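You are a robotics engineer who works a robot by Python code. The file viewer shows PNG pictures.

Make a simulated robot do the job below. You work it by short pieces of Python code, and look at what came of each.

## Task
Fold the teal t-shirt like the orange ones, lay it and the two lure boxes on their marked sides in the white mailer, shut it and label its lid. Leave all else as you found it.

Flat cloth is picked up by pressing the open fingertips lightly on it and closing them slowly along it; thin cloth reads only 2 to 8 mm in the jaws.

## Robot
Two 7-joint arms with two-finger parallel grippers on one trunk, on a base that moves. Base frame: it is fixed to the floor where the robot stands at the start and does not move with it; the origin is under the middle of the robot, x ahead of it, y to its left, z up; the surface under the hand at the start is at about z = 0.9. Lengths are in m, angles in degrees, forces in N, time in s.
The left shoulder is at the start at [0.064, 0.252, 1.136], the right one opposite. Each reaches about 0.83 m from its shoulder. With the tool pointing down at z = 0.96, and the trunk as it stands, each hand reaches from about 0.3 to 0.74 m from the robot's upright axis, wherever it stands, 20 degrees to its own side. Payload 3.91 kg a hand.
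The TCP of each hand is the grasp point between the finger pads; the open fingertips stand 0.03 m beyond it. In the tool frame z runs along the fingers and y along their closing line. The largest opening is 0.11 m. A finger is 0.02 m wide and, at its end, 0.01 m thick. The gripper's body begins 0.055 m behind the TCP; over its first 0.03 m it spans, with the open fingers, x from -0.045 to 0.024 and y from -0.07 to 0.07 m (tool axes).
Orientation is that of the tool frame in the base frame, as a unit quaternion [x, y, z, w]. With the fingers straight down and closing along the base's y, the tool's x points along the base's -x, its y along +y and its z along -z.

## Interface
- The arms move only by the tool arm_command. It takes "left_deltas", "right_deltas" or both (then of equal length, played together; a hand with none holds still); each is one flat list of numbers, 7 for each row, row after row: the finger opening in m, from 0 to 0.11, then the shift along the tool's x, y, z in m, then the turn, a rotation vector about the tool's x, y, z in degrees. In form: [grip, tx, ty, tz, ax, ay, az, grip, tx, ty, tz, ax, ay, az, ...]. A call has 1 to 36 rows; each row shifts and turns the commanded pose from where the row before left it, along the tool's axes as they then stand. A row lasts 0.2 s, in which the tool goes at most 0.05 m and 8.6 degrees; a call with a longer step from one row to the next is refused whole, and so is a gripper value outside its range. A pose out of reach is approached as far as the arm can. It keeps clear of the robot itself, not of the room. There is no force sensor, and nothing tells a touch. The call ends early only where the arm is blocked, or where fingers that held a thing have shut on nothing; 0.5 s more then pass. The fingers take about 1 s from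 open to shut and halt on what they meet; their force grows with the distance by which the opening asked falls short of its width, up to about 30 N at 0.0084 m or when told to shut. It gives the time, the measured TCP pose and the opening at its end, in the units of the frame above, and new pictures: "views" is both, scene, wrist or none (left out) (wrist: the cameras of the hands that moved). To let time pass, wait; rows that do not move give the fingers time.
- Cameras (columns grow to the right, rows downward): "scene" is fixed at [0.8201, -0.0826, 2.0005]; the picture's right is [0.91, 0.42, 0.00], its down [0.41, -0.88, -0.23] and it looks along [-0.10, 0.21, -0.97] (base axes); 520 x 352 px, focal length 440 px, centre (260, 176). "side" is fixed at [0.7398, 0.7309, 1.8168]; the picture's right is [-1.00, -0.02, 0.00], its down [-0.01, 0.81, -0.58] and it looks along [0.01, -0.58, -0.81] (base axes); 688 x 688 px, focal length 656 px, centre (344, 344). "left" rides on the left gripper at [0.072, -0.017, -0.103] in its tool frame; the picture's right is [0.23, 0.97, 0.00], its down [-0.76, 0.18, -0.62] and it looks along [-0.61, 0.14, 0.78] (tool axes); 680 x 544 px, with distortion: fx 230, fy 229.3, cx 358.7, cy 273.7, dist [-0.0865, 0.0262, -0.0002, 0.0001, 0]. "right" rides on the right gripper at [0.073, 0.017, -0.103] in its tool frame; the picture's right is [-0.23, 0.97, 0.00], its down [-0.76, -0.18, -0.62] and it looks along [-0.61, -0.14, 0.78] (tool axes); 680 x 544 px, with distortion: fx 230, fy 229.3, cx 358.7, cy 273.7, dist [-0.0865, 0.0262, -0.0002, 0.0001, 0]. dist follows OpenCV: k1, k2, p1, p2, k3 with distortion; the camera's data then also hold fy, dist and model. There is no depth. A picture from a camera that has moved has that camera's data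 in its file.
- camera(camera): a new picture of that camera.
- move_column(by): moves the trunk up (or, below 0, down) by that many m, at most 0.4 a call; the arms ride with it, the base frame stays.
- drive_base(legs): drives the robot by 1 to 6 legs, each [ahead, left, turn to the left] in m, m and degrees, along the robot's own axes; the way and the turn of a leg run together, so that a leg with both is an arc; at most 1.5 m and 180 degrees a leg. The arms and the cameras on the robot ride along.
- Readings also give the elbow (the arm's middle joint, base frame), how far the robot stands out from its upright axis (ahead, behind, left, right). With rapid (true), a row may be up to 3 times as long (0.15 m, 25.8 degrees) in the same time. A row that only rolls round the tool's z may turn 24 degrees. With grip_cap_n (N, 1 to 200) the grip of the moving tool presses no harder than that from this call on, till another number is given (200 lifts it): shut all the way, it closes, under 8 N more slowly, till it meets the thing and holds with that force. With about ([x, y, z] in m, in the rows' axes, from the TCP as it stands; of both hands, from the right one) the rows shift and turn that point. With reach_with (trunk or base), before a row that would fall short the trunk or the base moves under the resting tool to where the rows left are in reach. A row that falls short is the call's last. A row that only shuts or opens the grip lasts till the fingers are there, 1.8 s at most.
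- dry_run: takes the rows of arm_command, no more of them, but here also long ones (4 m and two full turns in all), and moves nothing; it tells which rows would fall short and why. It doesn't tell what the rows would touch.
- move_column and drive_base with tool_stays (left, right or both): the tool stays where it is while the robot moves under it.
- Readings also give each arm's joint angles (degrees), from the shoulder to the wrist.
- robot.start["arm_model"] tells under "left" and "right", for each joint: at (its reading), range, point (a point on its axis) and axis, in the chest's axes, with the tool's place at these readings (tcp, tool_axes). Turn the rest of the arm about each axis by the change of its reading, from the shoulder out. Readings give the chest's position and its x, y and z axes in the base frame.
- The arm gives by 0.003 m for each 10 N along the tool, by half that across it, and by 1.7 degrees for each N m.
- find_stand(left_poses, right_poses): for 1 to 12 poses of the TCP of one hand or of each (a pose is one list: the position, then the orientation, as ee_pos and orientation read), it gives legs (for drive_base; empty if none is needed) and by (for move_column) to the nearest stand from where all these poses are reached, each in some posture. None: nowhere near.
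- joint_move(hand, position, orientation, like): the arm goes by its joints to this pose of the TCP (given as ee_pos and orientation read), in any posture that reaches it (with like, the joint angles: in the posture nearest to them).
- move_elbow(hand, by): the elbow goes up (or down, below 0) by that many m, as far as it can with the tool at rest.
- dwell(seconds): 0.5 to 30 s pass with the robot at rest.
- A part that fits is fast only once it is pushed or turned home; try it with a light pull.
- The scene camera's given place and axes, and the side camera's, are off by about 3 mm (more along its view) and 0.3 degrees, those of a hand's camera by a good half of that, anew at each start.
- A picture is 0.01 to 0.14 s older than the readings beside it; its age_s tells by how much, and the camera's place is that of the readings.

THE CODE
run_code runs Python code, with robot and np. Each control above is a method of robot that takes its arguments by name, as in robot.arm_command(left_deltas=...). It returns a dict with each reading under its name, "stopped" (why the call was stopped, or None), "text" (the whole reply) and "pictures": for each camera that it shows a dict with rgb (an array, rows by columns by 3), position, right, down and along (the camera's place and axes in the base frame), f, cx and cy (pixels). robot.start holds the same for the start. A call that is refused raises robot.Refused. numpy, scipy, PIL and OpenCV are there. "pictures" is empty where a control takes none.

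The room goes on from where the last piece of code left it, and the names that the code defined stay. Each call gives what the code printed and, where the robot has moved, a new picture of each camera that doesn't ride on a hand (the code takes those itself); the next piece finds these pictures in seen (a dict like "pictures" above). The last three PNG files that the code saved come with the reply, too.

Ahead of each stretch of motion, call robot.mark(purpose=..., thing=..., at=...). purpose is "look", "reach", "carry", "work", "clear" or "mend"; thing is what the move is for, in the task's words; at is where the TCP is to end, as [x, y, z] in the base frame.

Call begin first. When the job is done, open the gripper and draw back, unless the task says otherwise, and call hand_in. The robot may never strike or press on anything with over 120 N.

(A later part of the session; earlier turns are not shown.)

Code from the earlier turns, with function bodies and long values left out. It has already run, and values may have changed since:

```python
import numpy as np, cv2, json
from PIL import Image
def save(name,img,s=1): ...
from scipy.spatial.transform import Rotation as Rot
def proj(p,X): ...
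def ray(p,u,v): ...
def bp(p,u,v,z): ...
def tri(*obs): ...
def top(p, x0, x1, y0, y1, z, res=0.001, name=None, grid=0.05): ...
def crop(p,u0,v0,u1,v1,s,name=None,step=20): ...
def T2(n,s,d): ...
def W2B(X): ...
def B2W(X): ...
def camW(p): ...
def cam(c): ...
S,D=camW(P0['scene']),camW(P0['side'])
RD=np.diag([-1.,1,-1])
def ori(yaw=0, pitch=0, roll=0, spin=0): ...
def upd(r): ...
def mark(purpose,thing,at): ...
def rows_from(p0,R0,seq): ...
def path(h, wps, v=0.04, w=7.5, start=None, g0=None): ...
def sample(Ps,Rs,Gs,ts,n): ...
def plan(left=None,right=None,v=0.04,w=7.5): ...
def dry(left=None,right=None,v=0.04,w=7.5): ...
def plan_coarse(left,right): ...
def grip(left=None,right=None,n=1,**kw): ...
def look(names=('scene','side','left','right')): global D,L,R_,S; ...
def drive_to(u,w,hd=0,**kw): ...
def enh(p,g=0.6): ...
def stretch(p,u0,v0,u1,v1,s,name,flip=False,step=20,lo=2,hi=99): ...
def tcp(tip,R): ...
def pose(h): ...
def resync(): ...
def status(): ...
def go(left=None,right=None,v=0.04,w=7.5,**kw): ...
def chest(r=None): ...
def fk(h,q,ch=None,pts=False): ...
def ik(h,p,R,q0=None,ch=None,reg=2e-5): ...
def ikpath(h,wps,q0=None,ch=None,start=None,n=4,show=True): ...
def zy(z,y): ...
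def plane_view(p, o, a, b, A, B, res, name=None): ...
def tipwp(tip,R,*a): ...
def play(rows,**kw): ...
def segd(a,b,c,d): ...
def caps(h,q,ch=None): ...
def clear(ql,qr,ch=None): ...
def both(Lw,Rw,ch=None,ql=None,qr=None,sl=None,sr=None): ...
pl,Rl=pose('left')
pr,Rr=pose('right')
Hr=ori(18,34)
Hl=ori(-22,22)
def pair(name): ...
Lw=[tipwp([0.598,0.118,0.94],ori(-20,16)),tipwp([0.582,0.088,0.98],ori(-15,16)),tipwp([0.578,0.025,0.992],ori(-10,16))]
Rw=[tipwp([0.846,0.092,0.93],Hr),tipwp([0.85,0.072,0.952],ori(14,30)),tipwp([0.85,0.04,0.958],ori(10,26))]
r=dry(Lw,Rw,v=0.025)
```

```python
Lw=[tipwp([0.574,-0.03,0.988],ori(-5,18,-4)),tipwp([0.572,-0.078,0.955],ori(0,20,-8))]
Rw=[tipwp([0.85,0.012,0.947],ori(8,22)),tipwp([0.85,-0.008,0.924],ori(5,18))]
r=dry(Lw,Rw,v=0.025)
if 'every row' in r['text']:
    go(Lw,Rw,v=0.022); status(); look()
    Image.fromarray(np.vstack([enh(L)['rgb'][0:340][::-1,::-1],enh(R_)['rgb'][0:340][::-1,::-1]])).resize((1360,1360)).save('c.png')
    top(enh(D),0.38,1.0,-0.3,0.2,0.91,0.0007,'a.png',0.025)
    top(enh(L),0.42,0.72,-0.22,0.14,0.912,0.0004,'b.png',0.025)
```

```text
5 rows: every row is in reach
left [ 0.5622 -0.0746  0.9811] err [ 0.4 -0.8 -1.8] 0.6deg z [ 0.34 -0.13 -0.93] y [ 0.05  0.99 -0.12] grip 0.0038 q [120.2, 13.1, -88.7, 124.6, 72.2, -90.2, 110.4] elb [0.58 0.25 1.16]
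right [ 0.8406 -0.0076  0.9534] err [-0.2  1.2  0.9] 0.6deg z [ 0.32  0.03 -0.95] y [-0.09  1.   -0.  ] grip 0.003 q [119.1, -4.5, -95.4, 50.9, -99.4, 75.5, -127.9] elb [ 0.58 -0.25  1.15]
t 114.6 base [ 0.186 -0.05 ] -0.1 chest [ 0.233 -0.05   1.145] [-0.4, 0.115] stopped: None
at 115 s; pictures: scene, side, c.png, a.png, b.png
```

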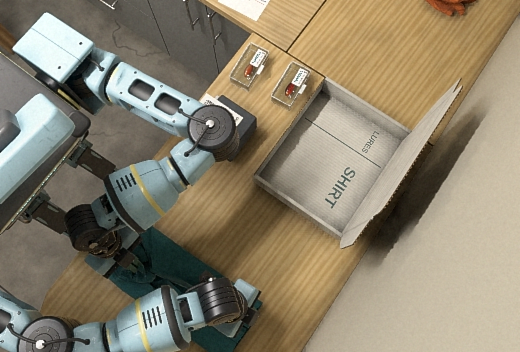

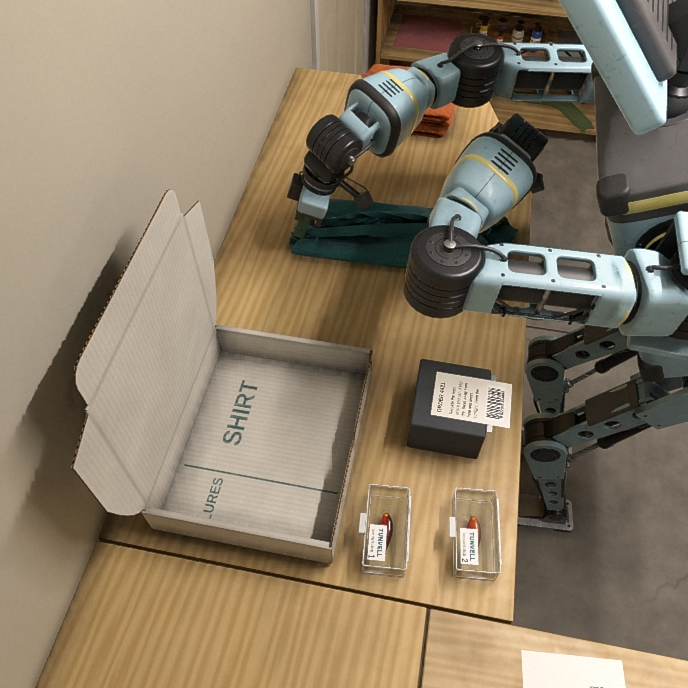

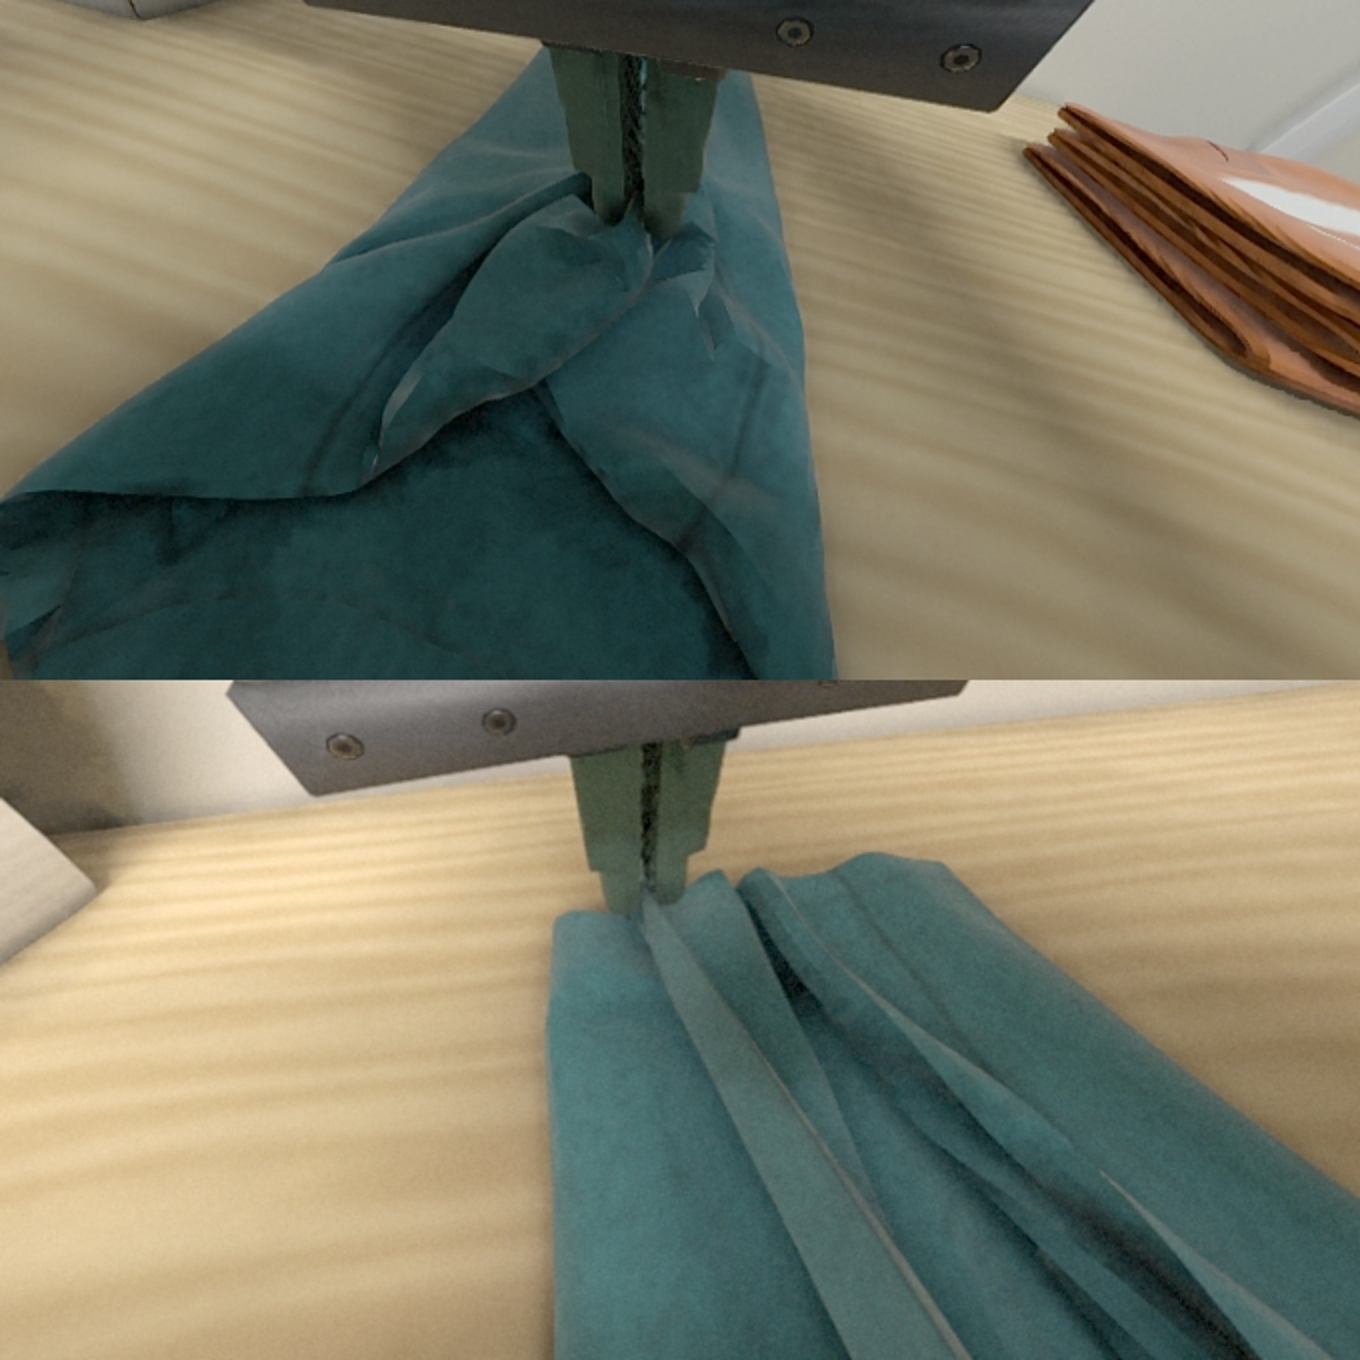

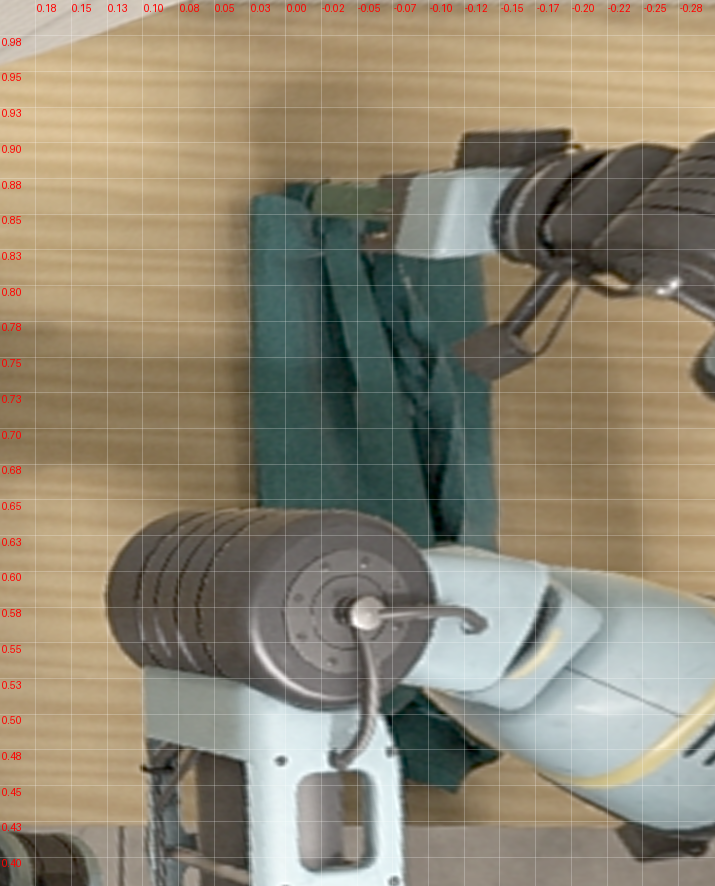

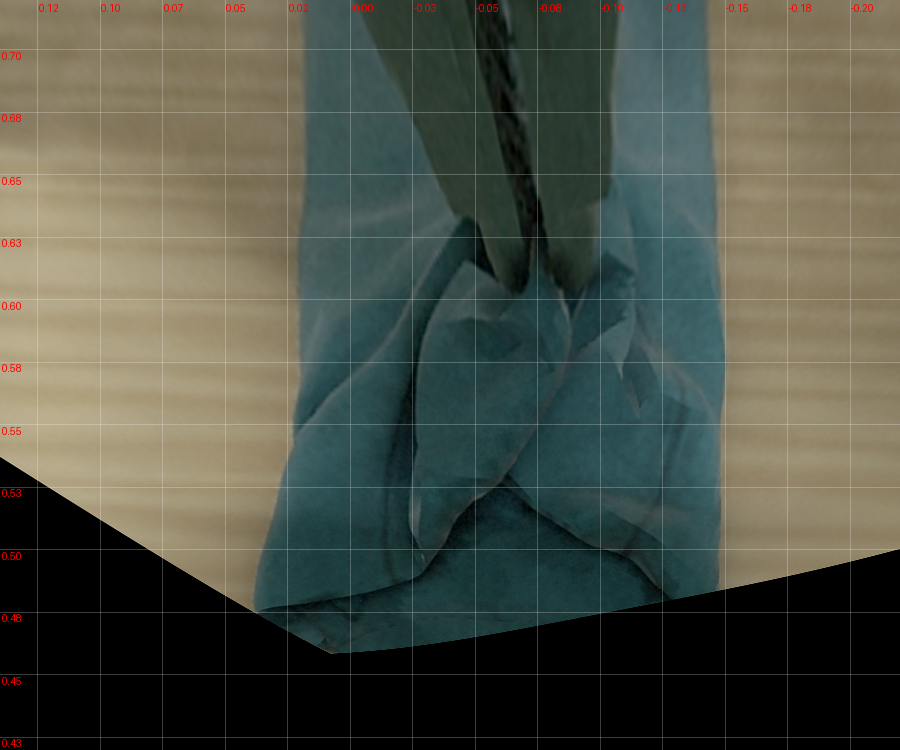

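```python
pl,Rl=pose('left'); pr,Rr=pose('right')
go([tipwp([0.572,-0.086,0.93],Rl)],[(pr+[0,0.0,-0.005],Rr)],v=0.015)
pl,Rl=pose('left'); pr,Rr=pose('right')
Hl=ori(-90,18); Hr=ori(90,18,0,-180)
Lw=[(pl+[0,-0.008,0.045],Rl,0.022),([0.53,0.0,1.04],ori(-40,18),0.035),tipwp([0.478,0.035,1.0],Hl,0.05)]
Rw=[(pr+[0,-0.008,0.045],Rr,0.022),([0.70,-0.19,1.04],ori(40,18,0,-75),0.035),tipwp([0.478,-0.17,1.0],Hr,0.05)]
both(Lw,Rw); r=dry(Lw,Rw)
```

```text
left [ 0.562 -0.09   1.003] [122.  11. -86. 122.  75. -91. 110.] err 0.000 0.0 elb [0.58 0.23 1.17]
right [ 0.841 -0.017  0.993] [ 123.   -3.  -94.   52.  -97.   79. -129.] err 0.000 0.0 elb [ 0.58 -0.25  1.17]
   clearance 0.039
left [0.53 0.   1.04] [124.  29. -79. 136.  89. -89.  68.] err 0.000 0.0 elb [0.55 0.34 1.18]
right [ 0.7  -0.19  1.04] [128.  41. -89. 109. -88.  79. -76.] err 0.000 0.0 elb [ 0.51 -0.5   1.19]
   clearance 0.137
left [0.478 0.044 1.029] [121.  43. -76. 144. 101. -80.  12.] err 0.000 0.0 elb [0.51 0.41 1.16]
right [ 0.478 -0.179  1.029] [131.  51. -86. 144. -73.  74.   3.] err 0.005 1.2 elb [ 0.47 -0.54  1.19]
   clearance 0.141
16 rows: right hand would fall short: row 16 (row 16: joint 4 at its end (1 is at the shoulder); short by 0.011 m and 2.0 degrees; the last pose is in reach with the trunk moved by -0.05 m; with reach_with the robot looks for a place from which the rows are in reach)
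at 116 s; pictures: scene, side
```

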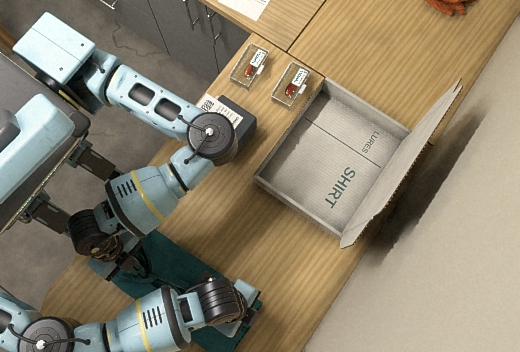

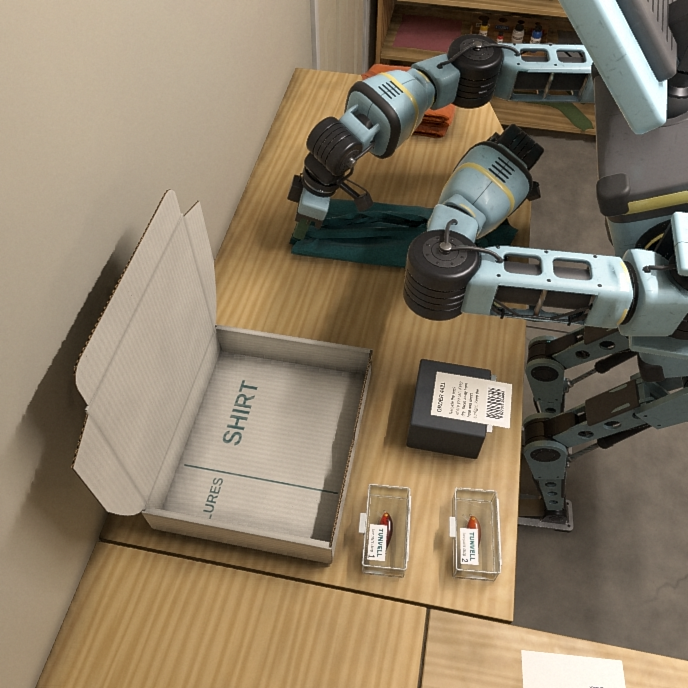

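```python
Hl=ori(-90,12); Hr=ori(90,10,0,-180)
Lw=[(pl+[0,-0.008,0.045],Rl,0.022),([0.53,0.0,1.04],ori(-40,16),0.035),tipwp([0.49,0.025,0.99],Hl,0.05)]
Rw=[(pr+[0,-0.008,0.045],Rr,0.022),([0.70,-0.18,1.04],ori(40,14,0,-75),0.035),tipwp([0.49,-0.15,0.99],Hr,0.05)]
both(Lw,Rw); r=dry(Lw,Rw)
if 'every row' in r['text']:
    mark('clear','teal t-shirt',pl+[0,0,0.04])
    grip(left=0.02,right=0.02)
    mark('reach','teal t-shirt',Lw[-1][0])
    go(Lw,Rw); status(); look()
    top(enh(S),0.38,1.0,-0.3,0.2,0.912,0.0007,'a.png',0.025)
    a=top(enh(L),0.42,0.62,-0.2,0.08,0.912,0.0003,None,0.025); b=top(enh(R_),0.42,0.62,-0.2,0.08,0.912,0.0003,None,0.025)
    Image.fromarray(np.vstack([np.array(a),np.array(b)])).save('b.png')
    Image.fromarray(np.vstack([enh(L)['rgb'][0:340][::-1,::-1],enh(R_)['rgb'][0:340][::-1,::-1]])).resize((1360,1360)).save('c.png')
```

```text
left [ 0.562 -0.09   1.003] [122.  11. -86. 122.  75. -91. 110.] err 0.000 0.0 elb [0.58 0.23 1.17]
right [ 0.841 -0.017  0.993] [ 123.   -3.  -94.   52.  -97.   79. -129.] err 0.000 0.0 elb [ 0.58 -0.25  1.17]
   clearance 0.039
left [0.53 0.   1.04] [124.  28. -79. 134.  91. -90.  67.] err 0.000 0.0 elb [0.56 0.33 1.18]
right [ 0.7  -0.18  1.04] [128.  38. -89. 106. -86.  83. -76.] err 0.000 0.0 elb [ 0.53 -0.48  1.19]
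   clearance 0.129
left [0.49  0.031 1.019] [121.  36. -78. 139. 100. -85.  14.] err 0.000 0.0 elb [0.54 0.37 1.16]
right [ 0.49  -0.155  1.02 ] [130.  40. -87. 140. -76.  80.  10.] err 0.000 0.0 elb [ 0.52 -0.5   1.2 ]
   clearance 0.079
15 rows: every row is in reach
left [0.4895 0.0303 1.0176] err [-0.5 -1.  -1.7] 0.6deg z [ 0.   -0.2  -0.98] y [ 1. -0.  0.] grip 0.0509 q [117.7, 35.0, -75.7, 139.2, 98.7, -88.0, 14.9] elb [0.54 0.37 1.15]
right [ 0.4893 -0.1554  1.0199] err [-0.7 -0.2  0.4] 0.3deg z [ 0.    0.17 -0.98] y [1. 0. 0.] grip 0.051 q [130.1, 40.3, -86.9, 140.6, -76.6, 79.9, 10.4] elb [ 0.52 -0.49  1.2 ]
t 119.8 base [ 0.186 -0.05 ] -0.1 chest [ 0.233 -0.051  1.146] [-0.4, 0.115] stopped: None
at 120 s; pictures: scene, side, a.png, b.png, c.png
```

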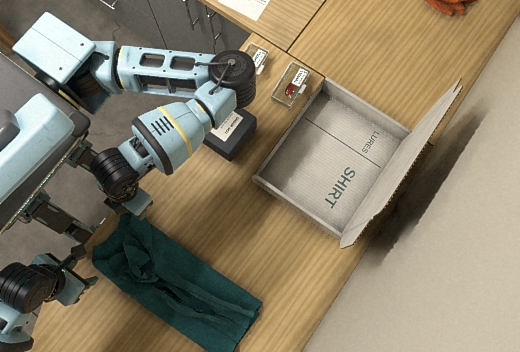

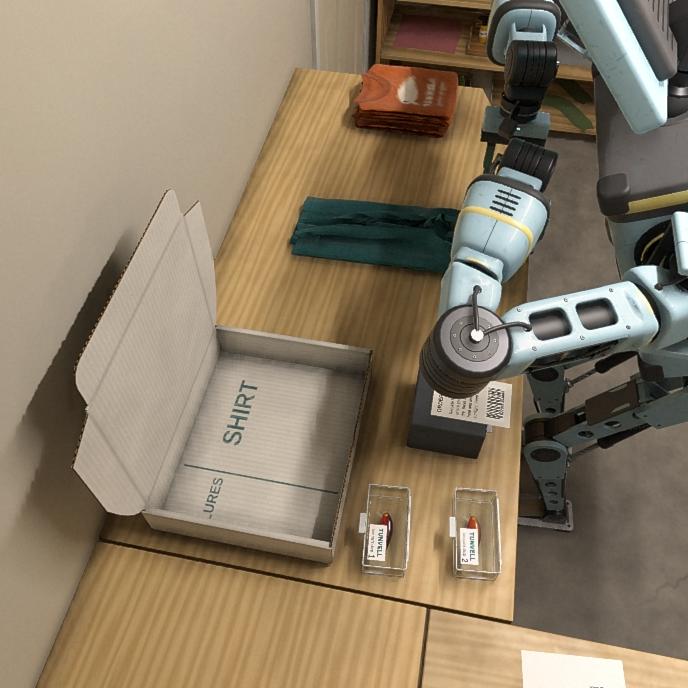

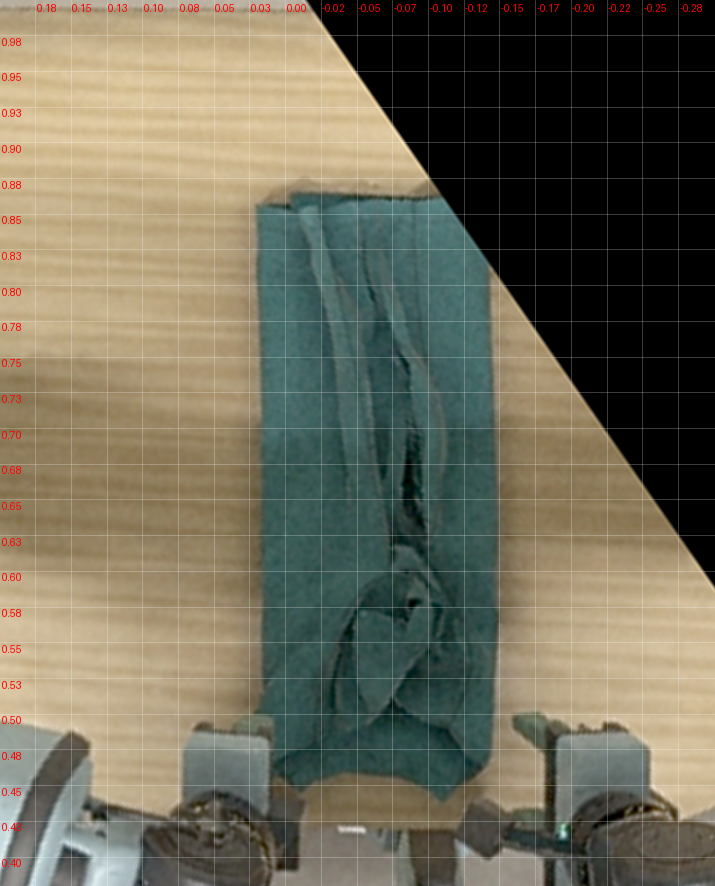

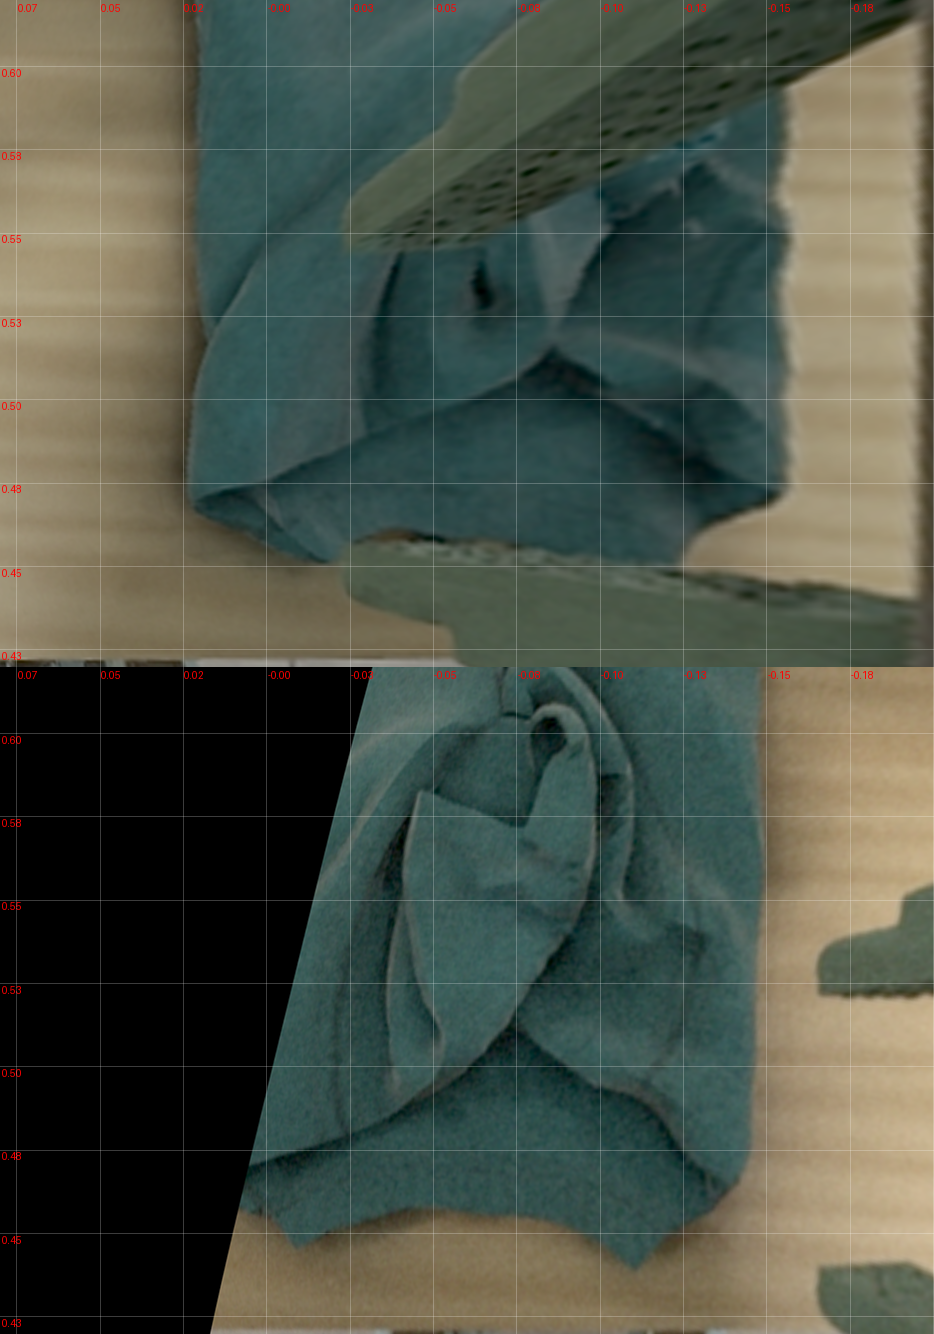

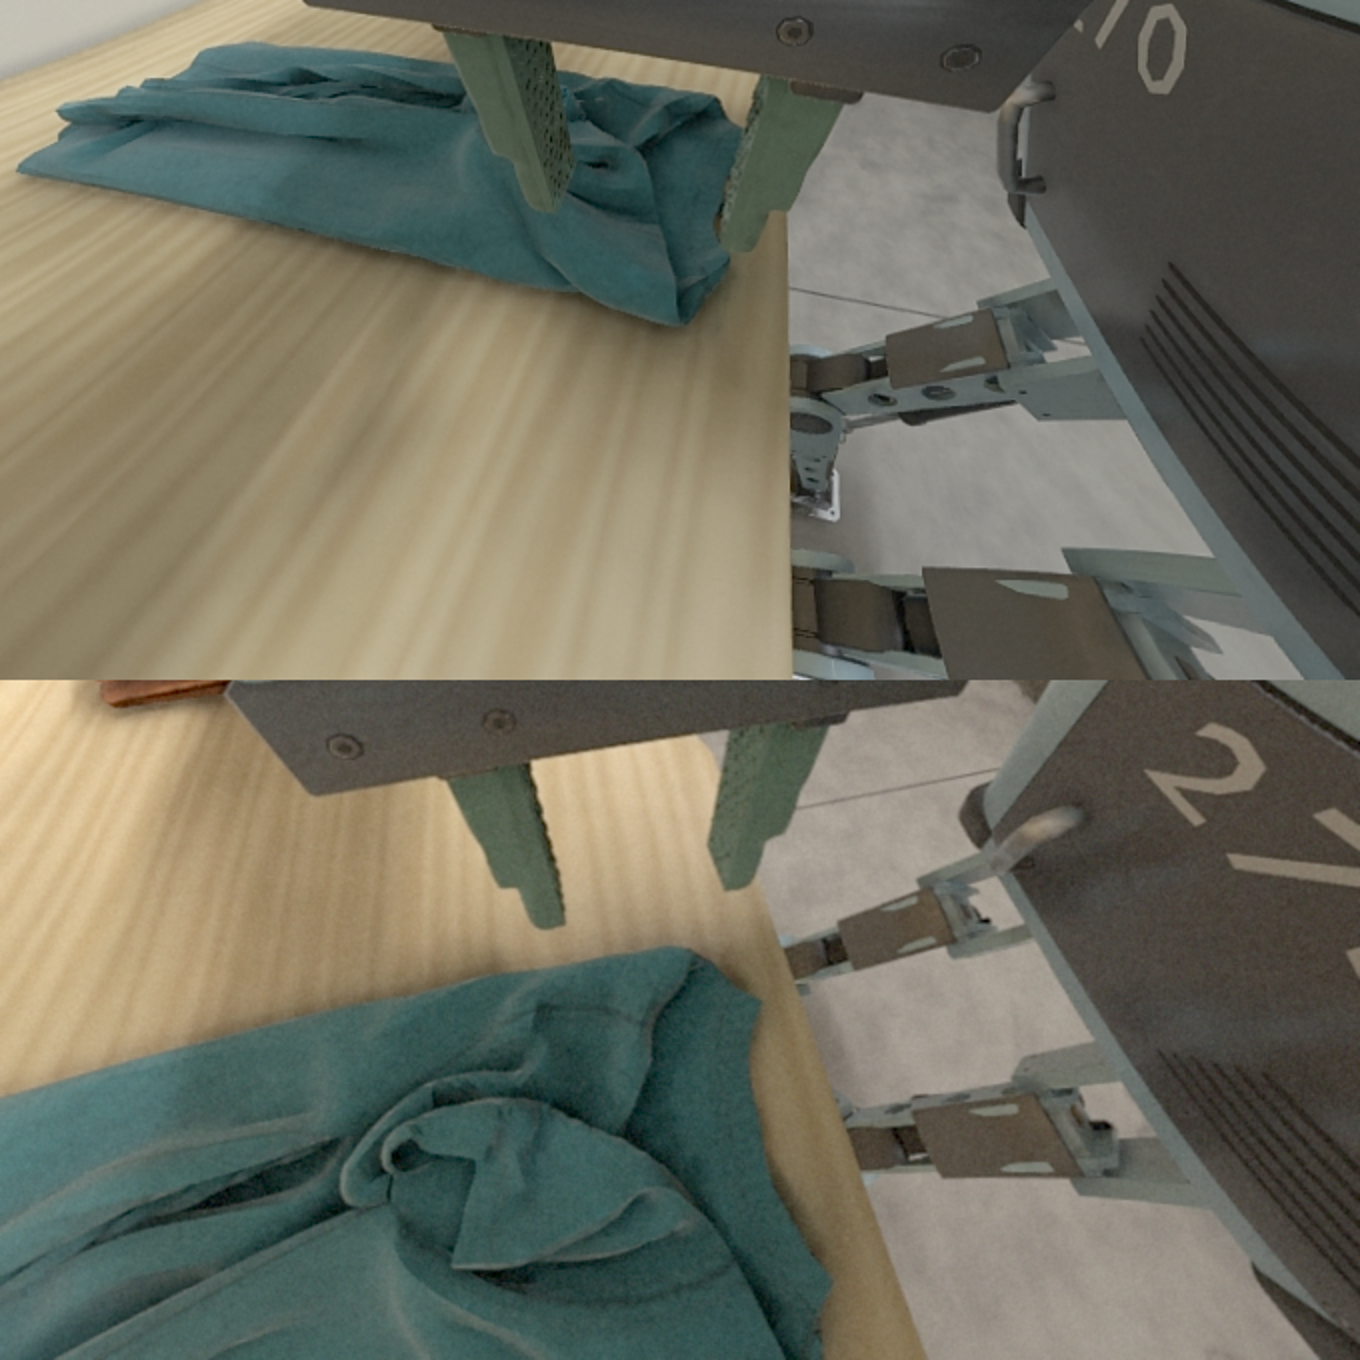

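```python
R8,L8,S8,D8=R_,L,S,D
stretch(S8,90,210,200,320,10,'a.png',False,10)
stretch(R8,290,0,560,230,4.5,'b.png',True,20)
stretch(L8,290,160,680,330,3.5,'c.png',True,20)
```

```text
at 120 s; pictures: a.png, b.png, c.png
```

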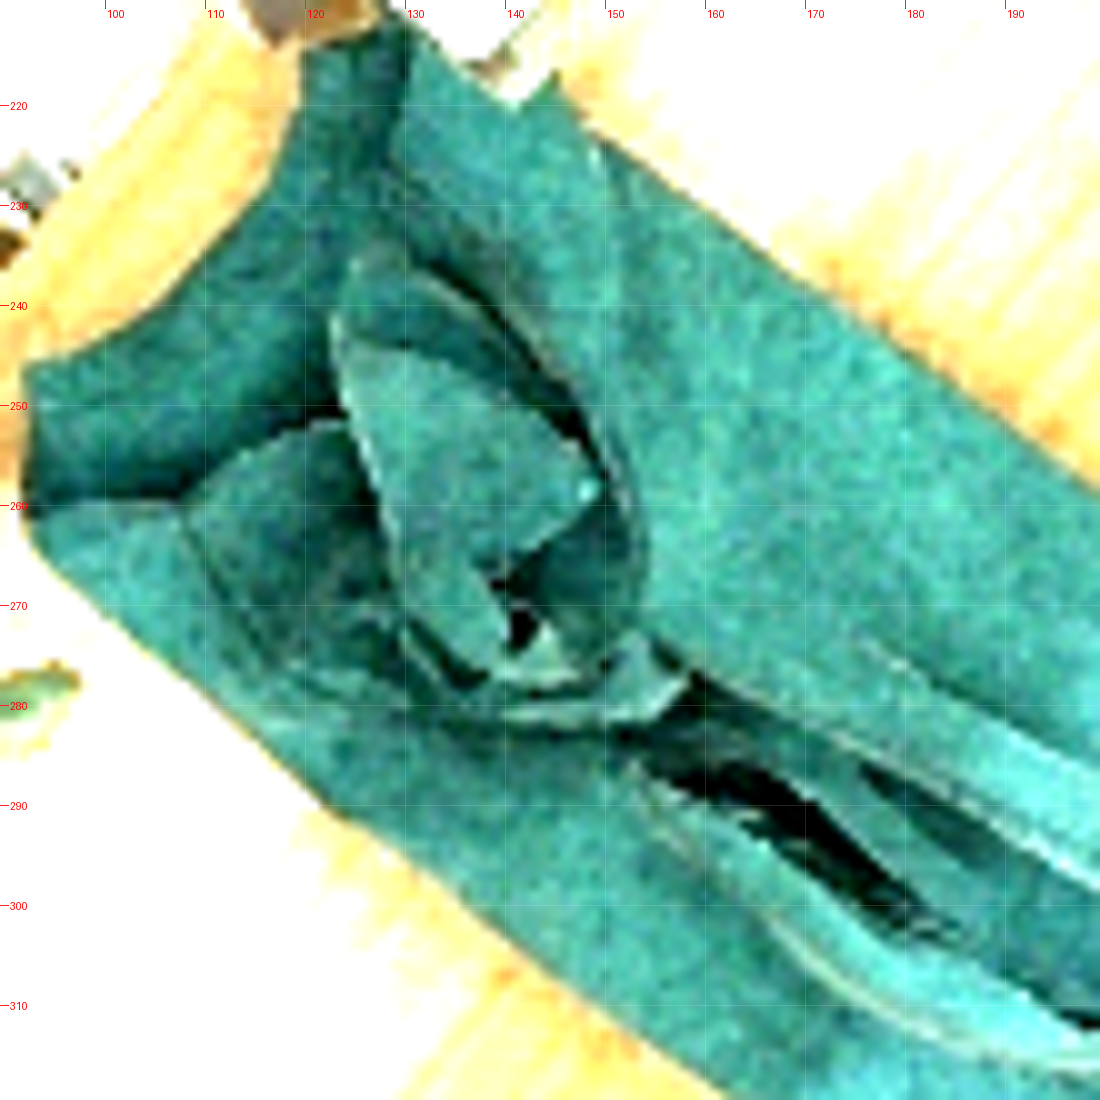

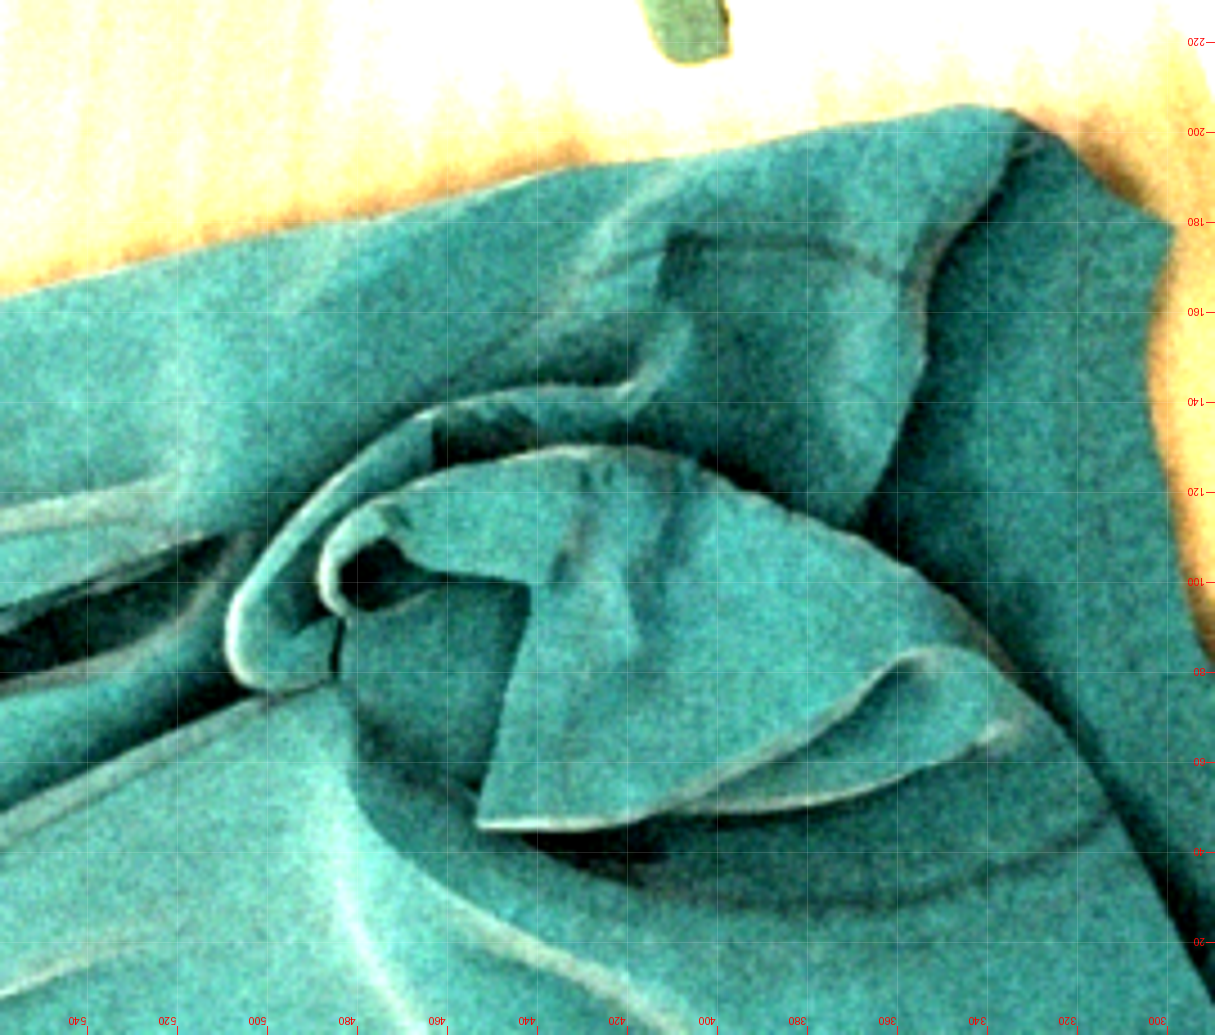

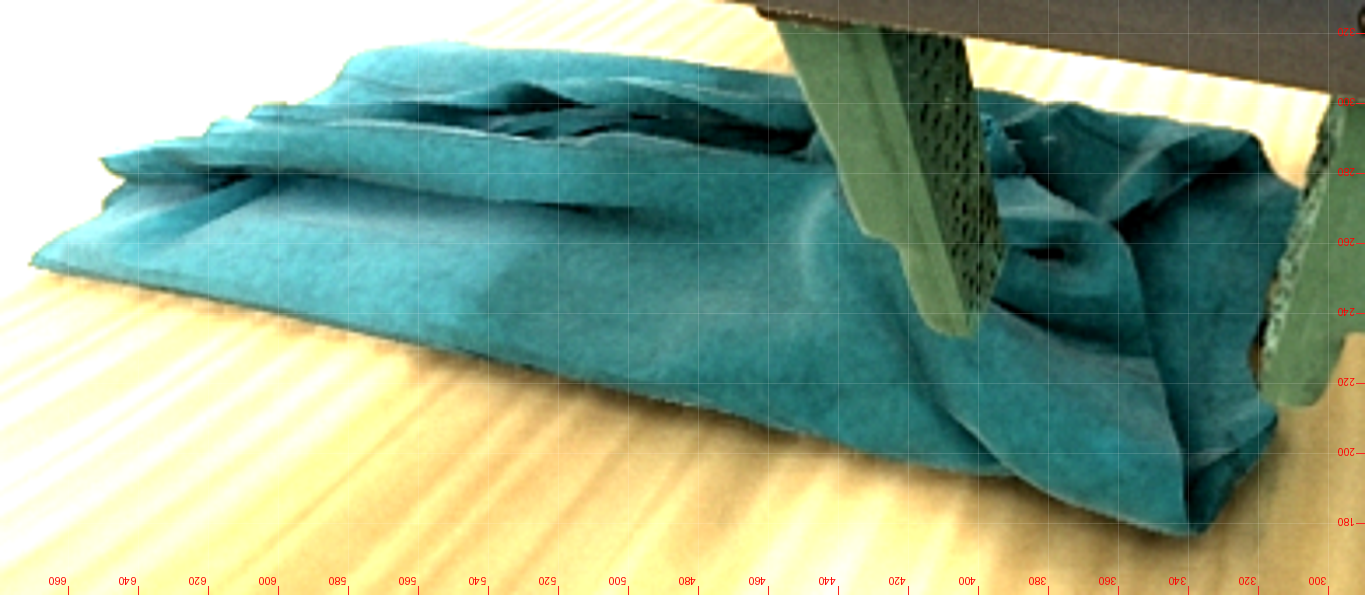

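```python
print('sleeve corner',tri((R8,453,46),(S8,149,258)))
print('notch',tri((R8,441,100),(S8,137,267)))
print('crossing',tri((R8,366,111),(L8,360,267),(S8,124,251)))
print('loop',tri((R8,505,80),(S8,157,278)))
print('R corner',tri((R8,333,204),(L8,320,290)),bp(R8,333,204,0.908))
print('L corner',bp(L8,338,177,0.908),bp(L8,338,177,0.914))
print('R neck',bp(R8,299,179,0.906),'L neck',bp(L8,315,210,0.91))
print('hem',bp(L8,670,254,0.905))
```

```text
sleeve corner (array([ 0.5758, -0.0502,  0.9311]), [0.5, 0.1])
notch (array([ 0.5655, -0.0812,  0.9342]), [2.0, 0.6])
crossing (array([ 0.512 , -0.0735,  0.9241]), [1.7, 1.2, 1.1])
loop (array([ 0.6176, -0.0764,  0.9195]), [1.4, 0.4])
R corner (array([ 0.4679, -0.138 ,  0.9225]), [1.8, 1.2]) [ 0.46346026 -0.14078322  0.908     ]
L corner [0.46859212 0.02025092 0.908     ] [0.46873751 0.02338256 0.914     ]
R neck [ 0.43773497 -0.11104714  0.906     ] L neck [ 0.45144428 -0.01877394  0.91      ]
hem [0.86803555 0.0256207  0.905     ]
at 120 s; pictures: none, as the robot has not moved
```

```python
crop(enh(L8),0,0,340,400,3,'a.png'); crop(enh(R8),0,0,340,400,3,'b.png')
crop(enh(D8),500,60,688,560,2.4,'c.png')
```

```text
at 120 s; pictures: a.png, b.png, c.png
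```

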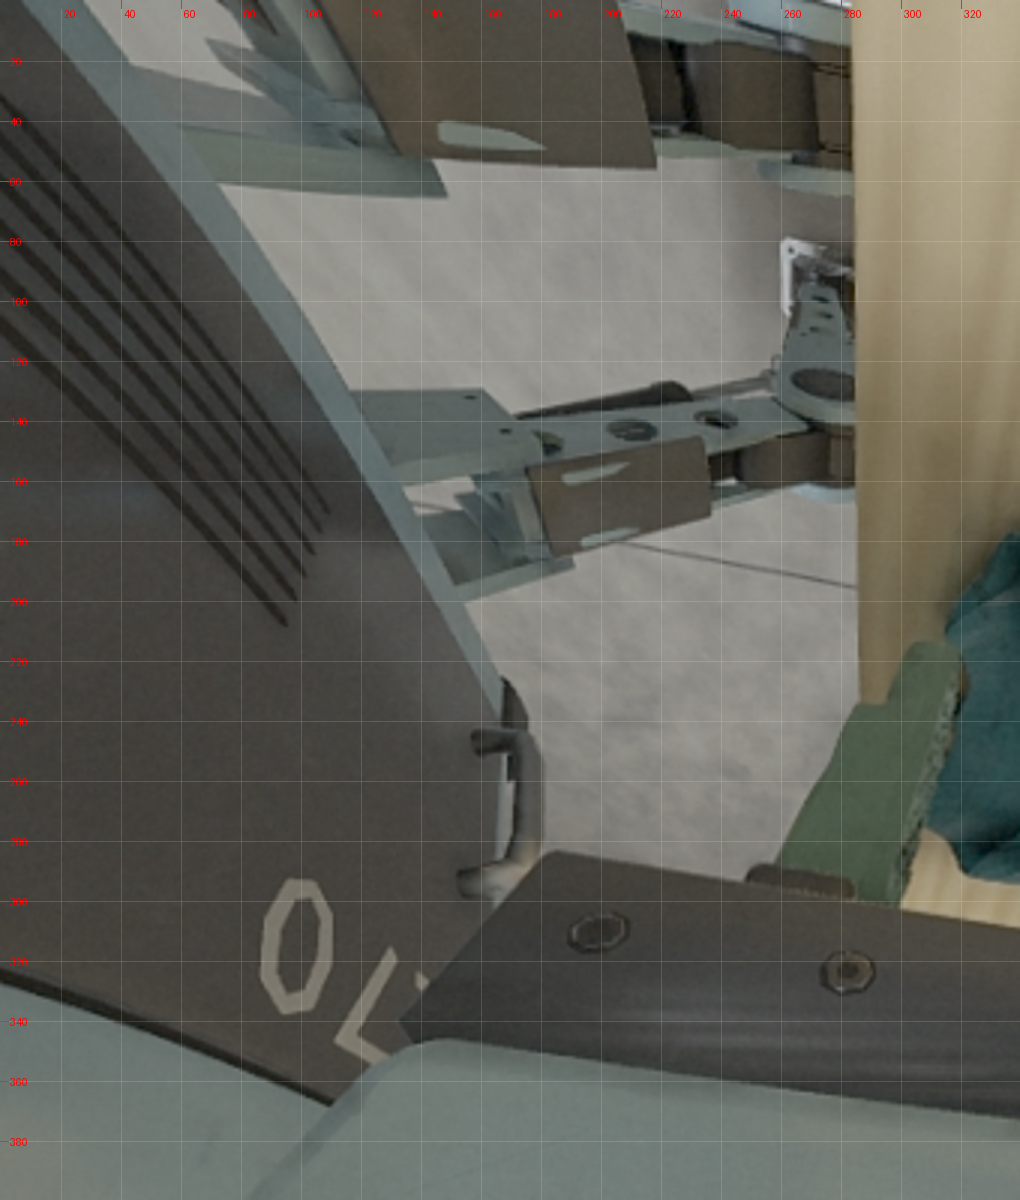

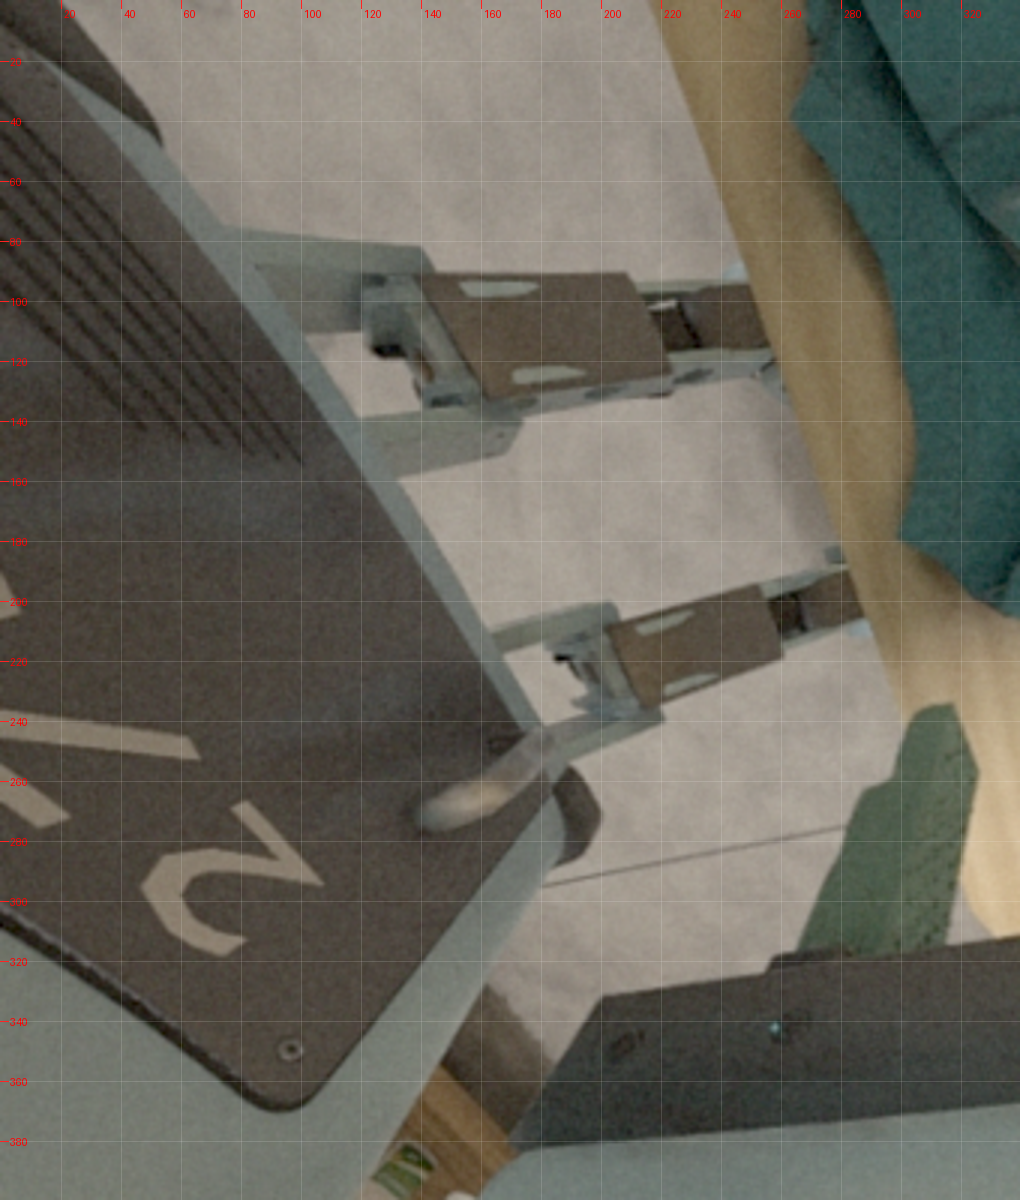

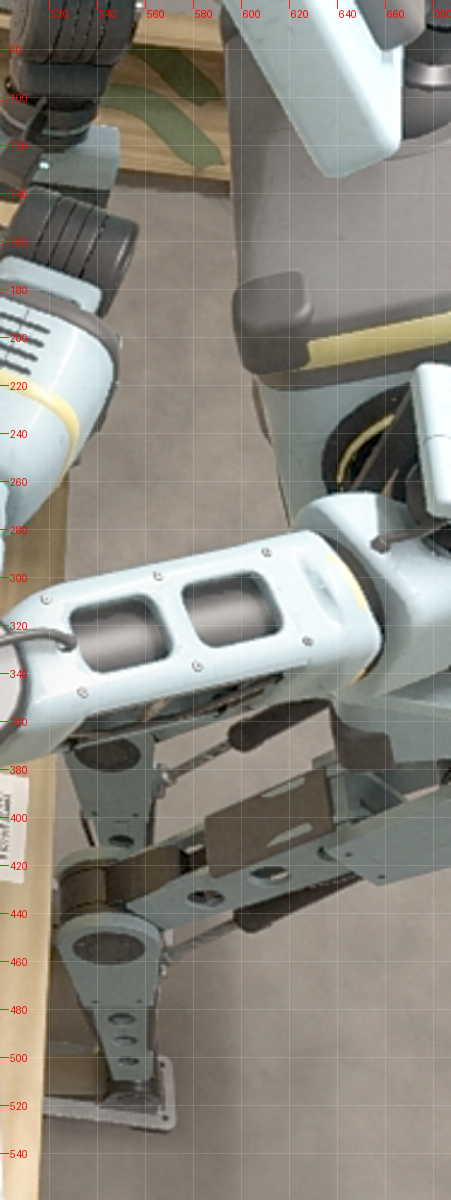

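```python
print('thigh top R-leg',tri((L8,176,155),(R8,202,208)),tri((L8,184,185),(R8,213,236)))
print('thigh low R-leg',tri((L8,234,145),(R8,253,195)))
print('trunk corner',tri((L8,168,228),(R8,185,255)))
print('handle',tri((L8,172,292),(R8,143,270)))
print('knee',tri((L8,276,128),(D8,544,372)))
def shifted(du,dw=0,dz=0):
    c,C=chest(); return (c+[du,dw,dz],C)
Hl=ori(0,4)@ori(-90,12)@RD.T@RD if False else Rot.from_euler('y',-4,degrees=True).as_matrix()@ori(-90,12)
Hr=Rot.from_euler('y',-4,degrees=True).as_matrix()@ori(90,10,0,-180)
def py(a,R): return Rot.from_euler('y',-a,degrees=True).as_matrix()@R
Lw=[tipwp([0.474,0.008,0.9055],Hl),tipwp([0.50,0.008,0.98],Hl),tipwp([0.58,0.008,1.06],Hl),tipwp([0.68,0.008,1.08],py(-4,Hl)),tipwp([0.78,0.008,1.04],py(-8,Hl)),tipwp([0.85,0.008,0.94],py(-4,Hl))]
Rw=[tipwp([0.471,-0.13,0.9055],Hr),tipwp([0.50,-0.13,0.98],Hr),tipwp([0.58,-0.13,1.06],Hr),tipwp([0.68,-0.13,1.08],py(-4,Hr)),tipwp([0.78,-0.13,1.04],py(-8,Hr)),tipwp([0.85,-0.13,0.94],py(-4,Hr))]
both(Lw,Rw); dry(Lw,Rw)
```

```text
thigh top R-leg (array([ 0.1475, -0.1248,  0.6753]), [0.1, 0.1]) (array([ 0.1464, -0.1852,  0.6829]), [0.4, 0.3])
thigh low R-leg (array([ 0.2133, -0.133 ,  0.5685]), [0.5, 0.4])
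trunk corner (array([ 0.1948, -0.1774,  0.8221]), [1.2, 1.2])
handle (array([ 0.2854, -0.1477,  0.9598]), [4.3, 5.8])
knee (array([ 0.2802, -0.1183,  0.4531]), [0.9, 1.0])
left [0.472 0.014 0.935] [109.  31. -87. 144.  77. -85.  22.] err 0.000 0.1 elb [0.55 0.35 1.1 ]
right [ 0.469 -0.135  0.935] [121.  33. -97. 144. -98.  77.  21.] err 0.005 1.4 elb [ 0.54 -0.46  1.15]
   clearance 0.038
left [0.498 0.014 1.009] [117.  32. -77. 139.  93. -88.  17.] err 0.000 0.0 elb [0.55 0.35 1.15]
right [ 0.498 -0.135  1.009] [129.  36. -88. 140. -83.  79.  14.] err 0.002 0.6 elb [ 0.53 -0.47  1.2 ]
   clearance 0.043
left [0.578 0.014 1.089] [124.  31. -71. 120. 102. -94.   1.] err 0.000 0.0 elb [0.55 0.35 1.18]
right [ 0.578 -0.135  1.089] [135.  35. -84. 121. -72.  86.  -3.] err 0.000 0.0 elb [ 0.52 -0.47  1.23]
   clearance 0.043
left [0.68  0.014 1.109] [124.  25. -73.  94. 103. -98. -18.] err 0.000 0.0 elb [0.56 0.32 1.19]
right [ 0.68  -0.135  1.11 ] [134.  29. -85.  95. -70.  92. -21.] err 0.000 0.0 elb [ 0.54 -0.44  1.23]
   clearance 0.043
left [0.782 0.014 1.069] [122.  15. -76.  64.  99. -99. -38.] err 0.000 0.0 elb [0.58 0.26 1.17]
right [ 0.782 -0.135  1.069] [129.  17. -89.  64. -72.  94. -41.] err 0.000 0.0 elb [ 0.57 -0.37  1.2 ]
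   clearance 0.043
left [0.85  0.014 0.969] [115.   7. -80.  43.  92. -88. -54.] err 0.000 0.0 elb [0.59 0.21 1.13]
right [ 0.85  -0.135  0.97 ] [120.   9. -93.  45. -78.  84. -55.] err 0.000 0.0 elb [ 0.58 -0.32  1.15]
   clearance 0.043
22 rows: right hand would fall short: row 2, 3 (row 2: joint 4 at its end (1 is at the shoulder); short by 0.026 m and 1.0 degrees; another posture of the arm reaches the last pose; with reach_with the robot looks for a place from which the rows are in reach)
at 120 s; pictures: scene, side
```

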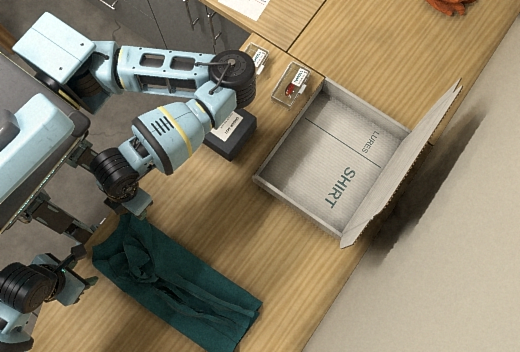

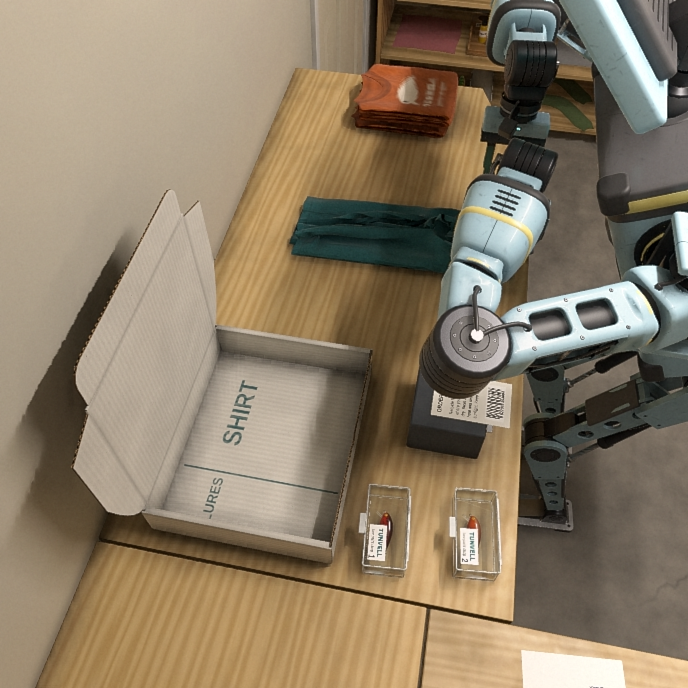

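```python
Hl=py(3,ori(-90,11)); Hr=py(3,ori(90,3,0,-180))
Lg=[tipwp([0.474,0.008,0.94],Hl,0.048),tipwp([0.474,0.008,0.9055],Hl,0.048,0.02)]
Rg=[tipwp([0.472,-0.13,0.94],Hr,0.05),tipwp([0.472,-0.13,0.904],Hr,0.05,0.02)]
both(Lg,Rg); r=dry(Lg+[tipwp([0.50,0.008,0.98],Hl)],Rg+[tipwp([0.50,-0.13,0.98],Hr)],v=0.03)
if 'every row' in r['text']:
    mark('reach','teal t-shirt',Lg[-1][0])
    go(Lg,Rg,v=0.03); status(); pair('a.png')
```

```text
left [0.472 0.014 0.969] [113.  30. -82. 143.  86. -87.  22.] err 0.000 0.0 elb [0.55 0.34 1.12]
right [ 0.47  -0.132  0.97 ] [126.  28. -93. 142. -88.  83.  23.] err 0.000 0.0 elb [ 0.55 -0.43  1.18]
   clearance 0.023
left [0.472 0.014 0.935] [109.  31. -87. 143.  78. -86.  22.] err 0.000 0.0 elb [0.55 0.35 1.1 ]
right [ 0.47  -0.132  0.934] [122.  28. -98. 142. -95.  82.  24.] err 0.000 0.0 elb [ 0.56 -0.43  1.16]
   clearance 0.023
7 rows: every row is in reach
left [0.4723 0.0132 0.9353] err [-0.2 -0.5  0.4] 0.5deg z [ 0.05 -0.18 -0.98] y [ 1.   -0.    0.05] grip 0.0478 q [109.9, 30.2, -87.1, 143.0, 78.9, -85.9, 22.3] elb [0.55 0.34 1.1 ]
right [ 0.4702 -0.1316  0.9342] err [-0.2  0.   0.3] 0.4deg z [ 0.05  0.05 -1.  ] y [1.   0.01 0.05] grip 0.051 q [124.5, 27.5, -99.4, 142.3, -94.5, 79.6, 24.4] elb [ 0.56 -0.43  1.17]
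t 121.0 base [ 0.186 -0.05 ] -0.1 chest [ 0.233 -0.05   1.145] [-0.4, 0.115] stopped: None
at 121 s; pictures: scene, side, a.png
```

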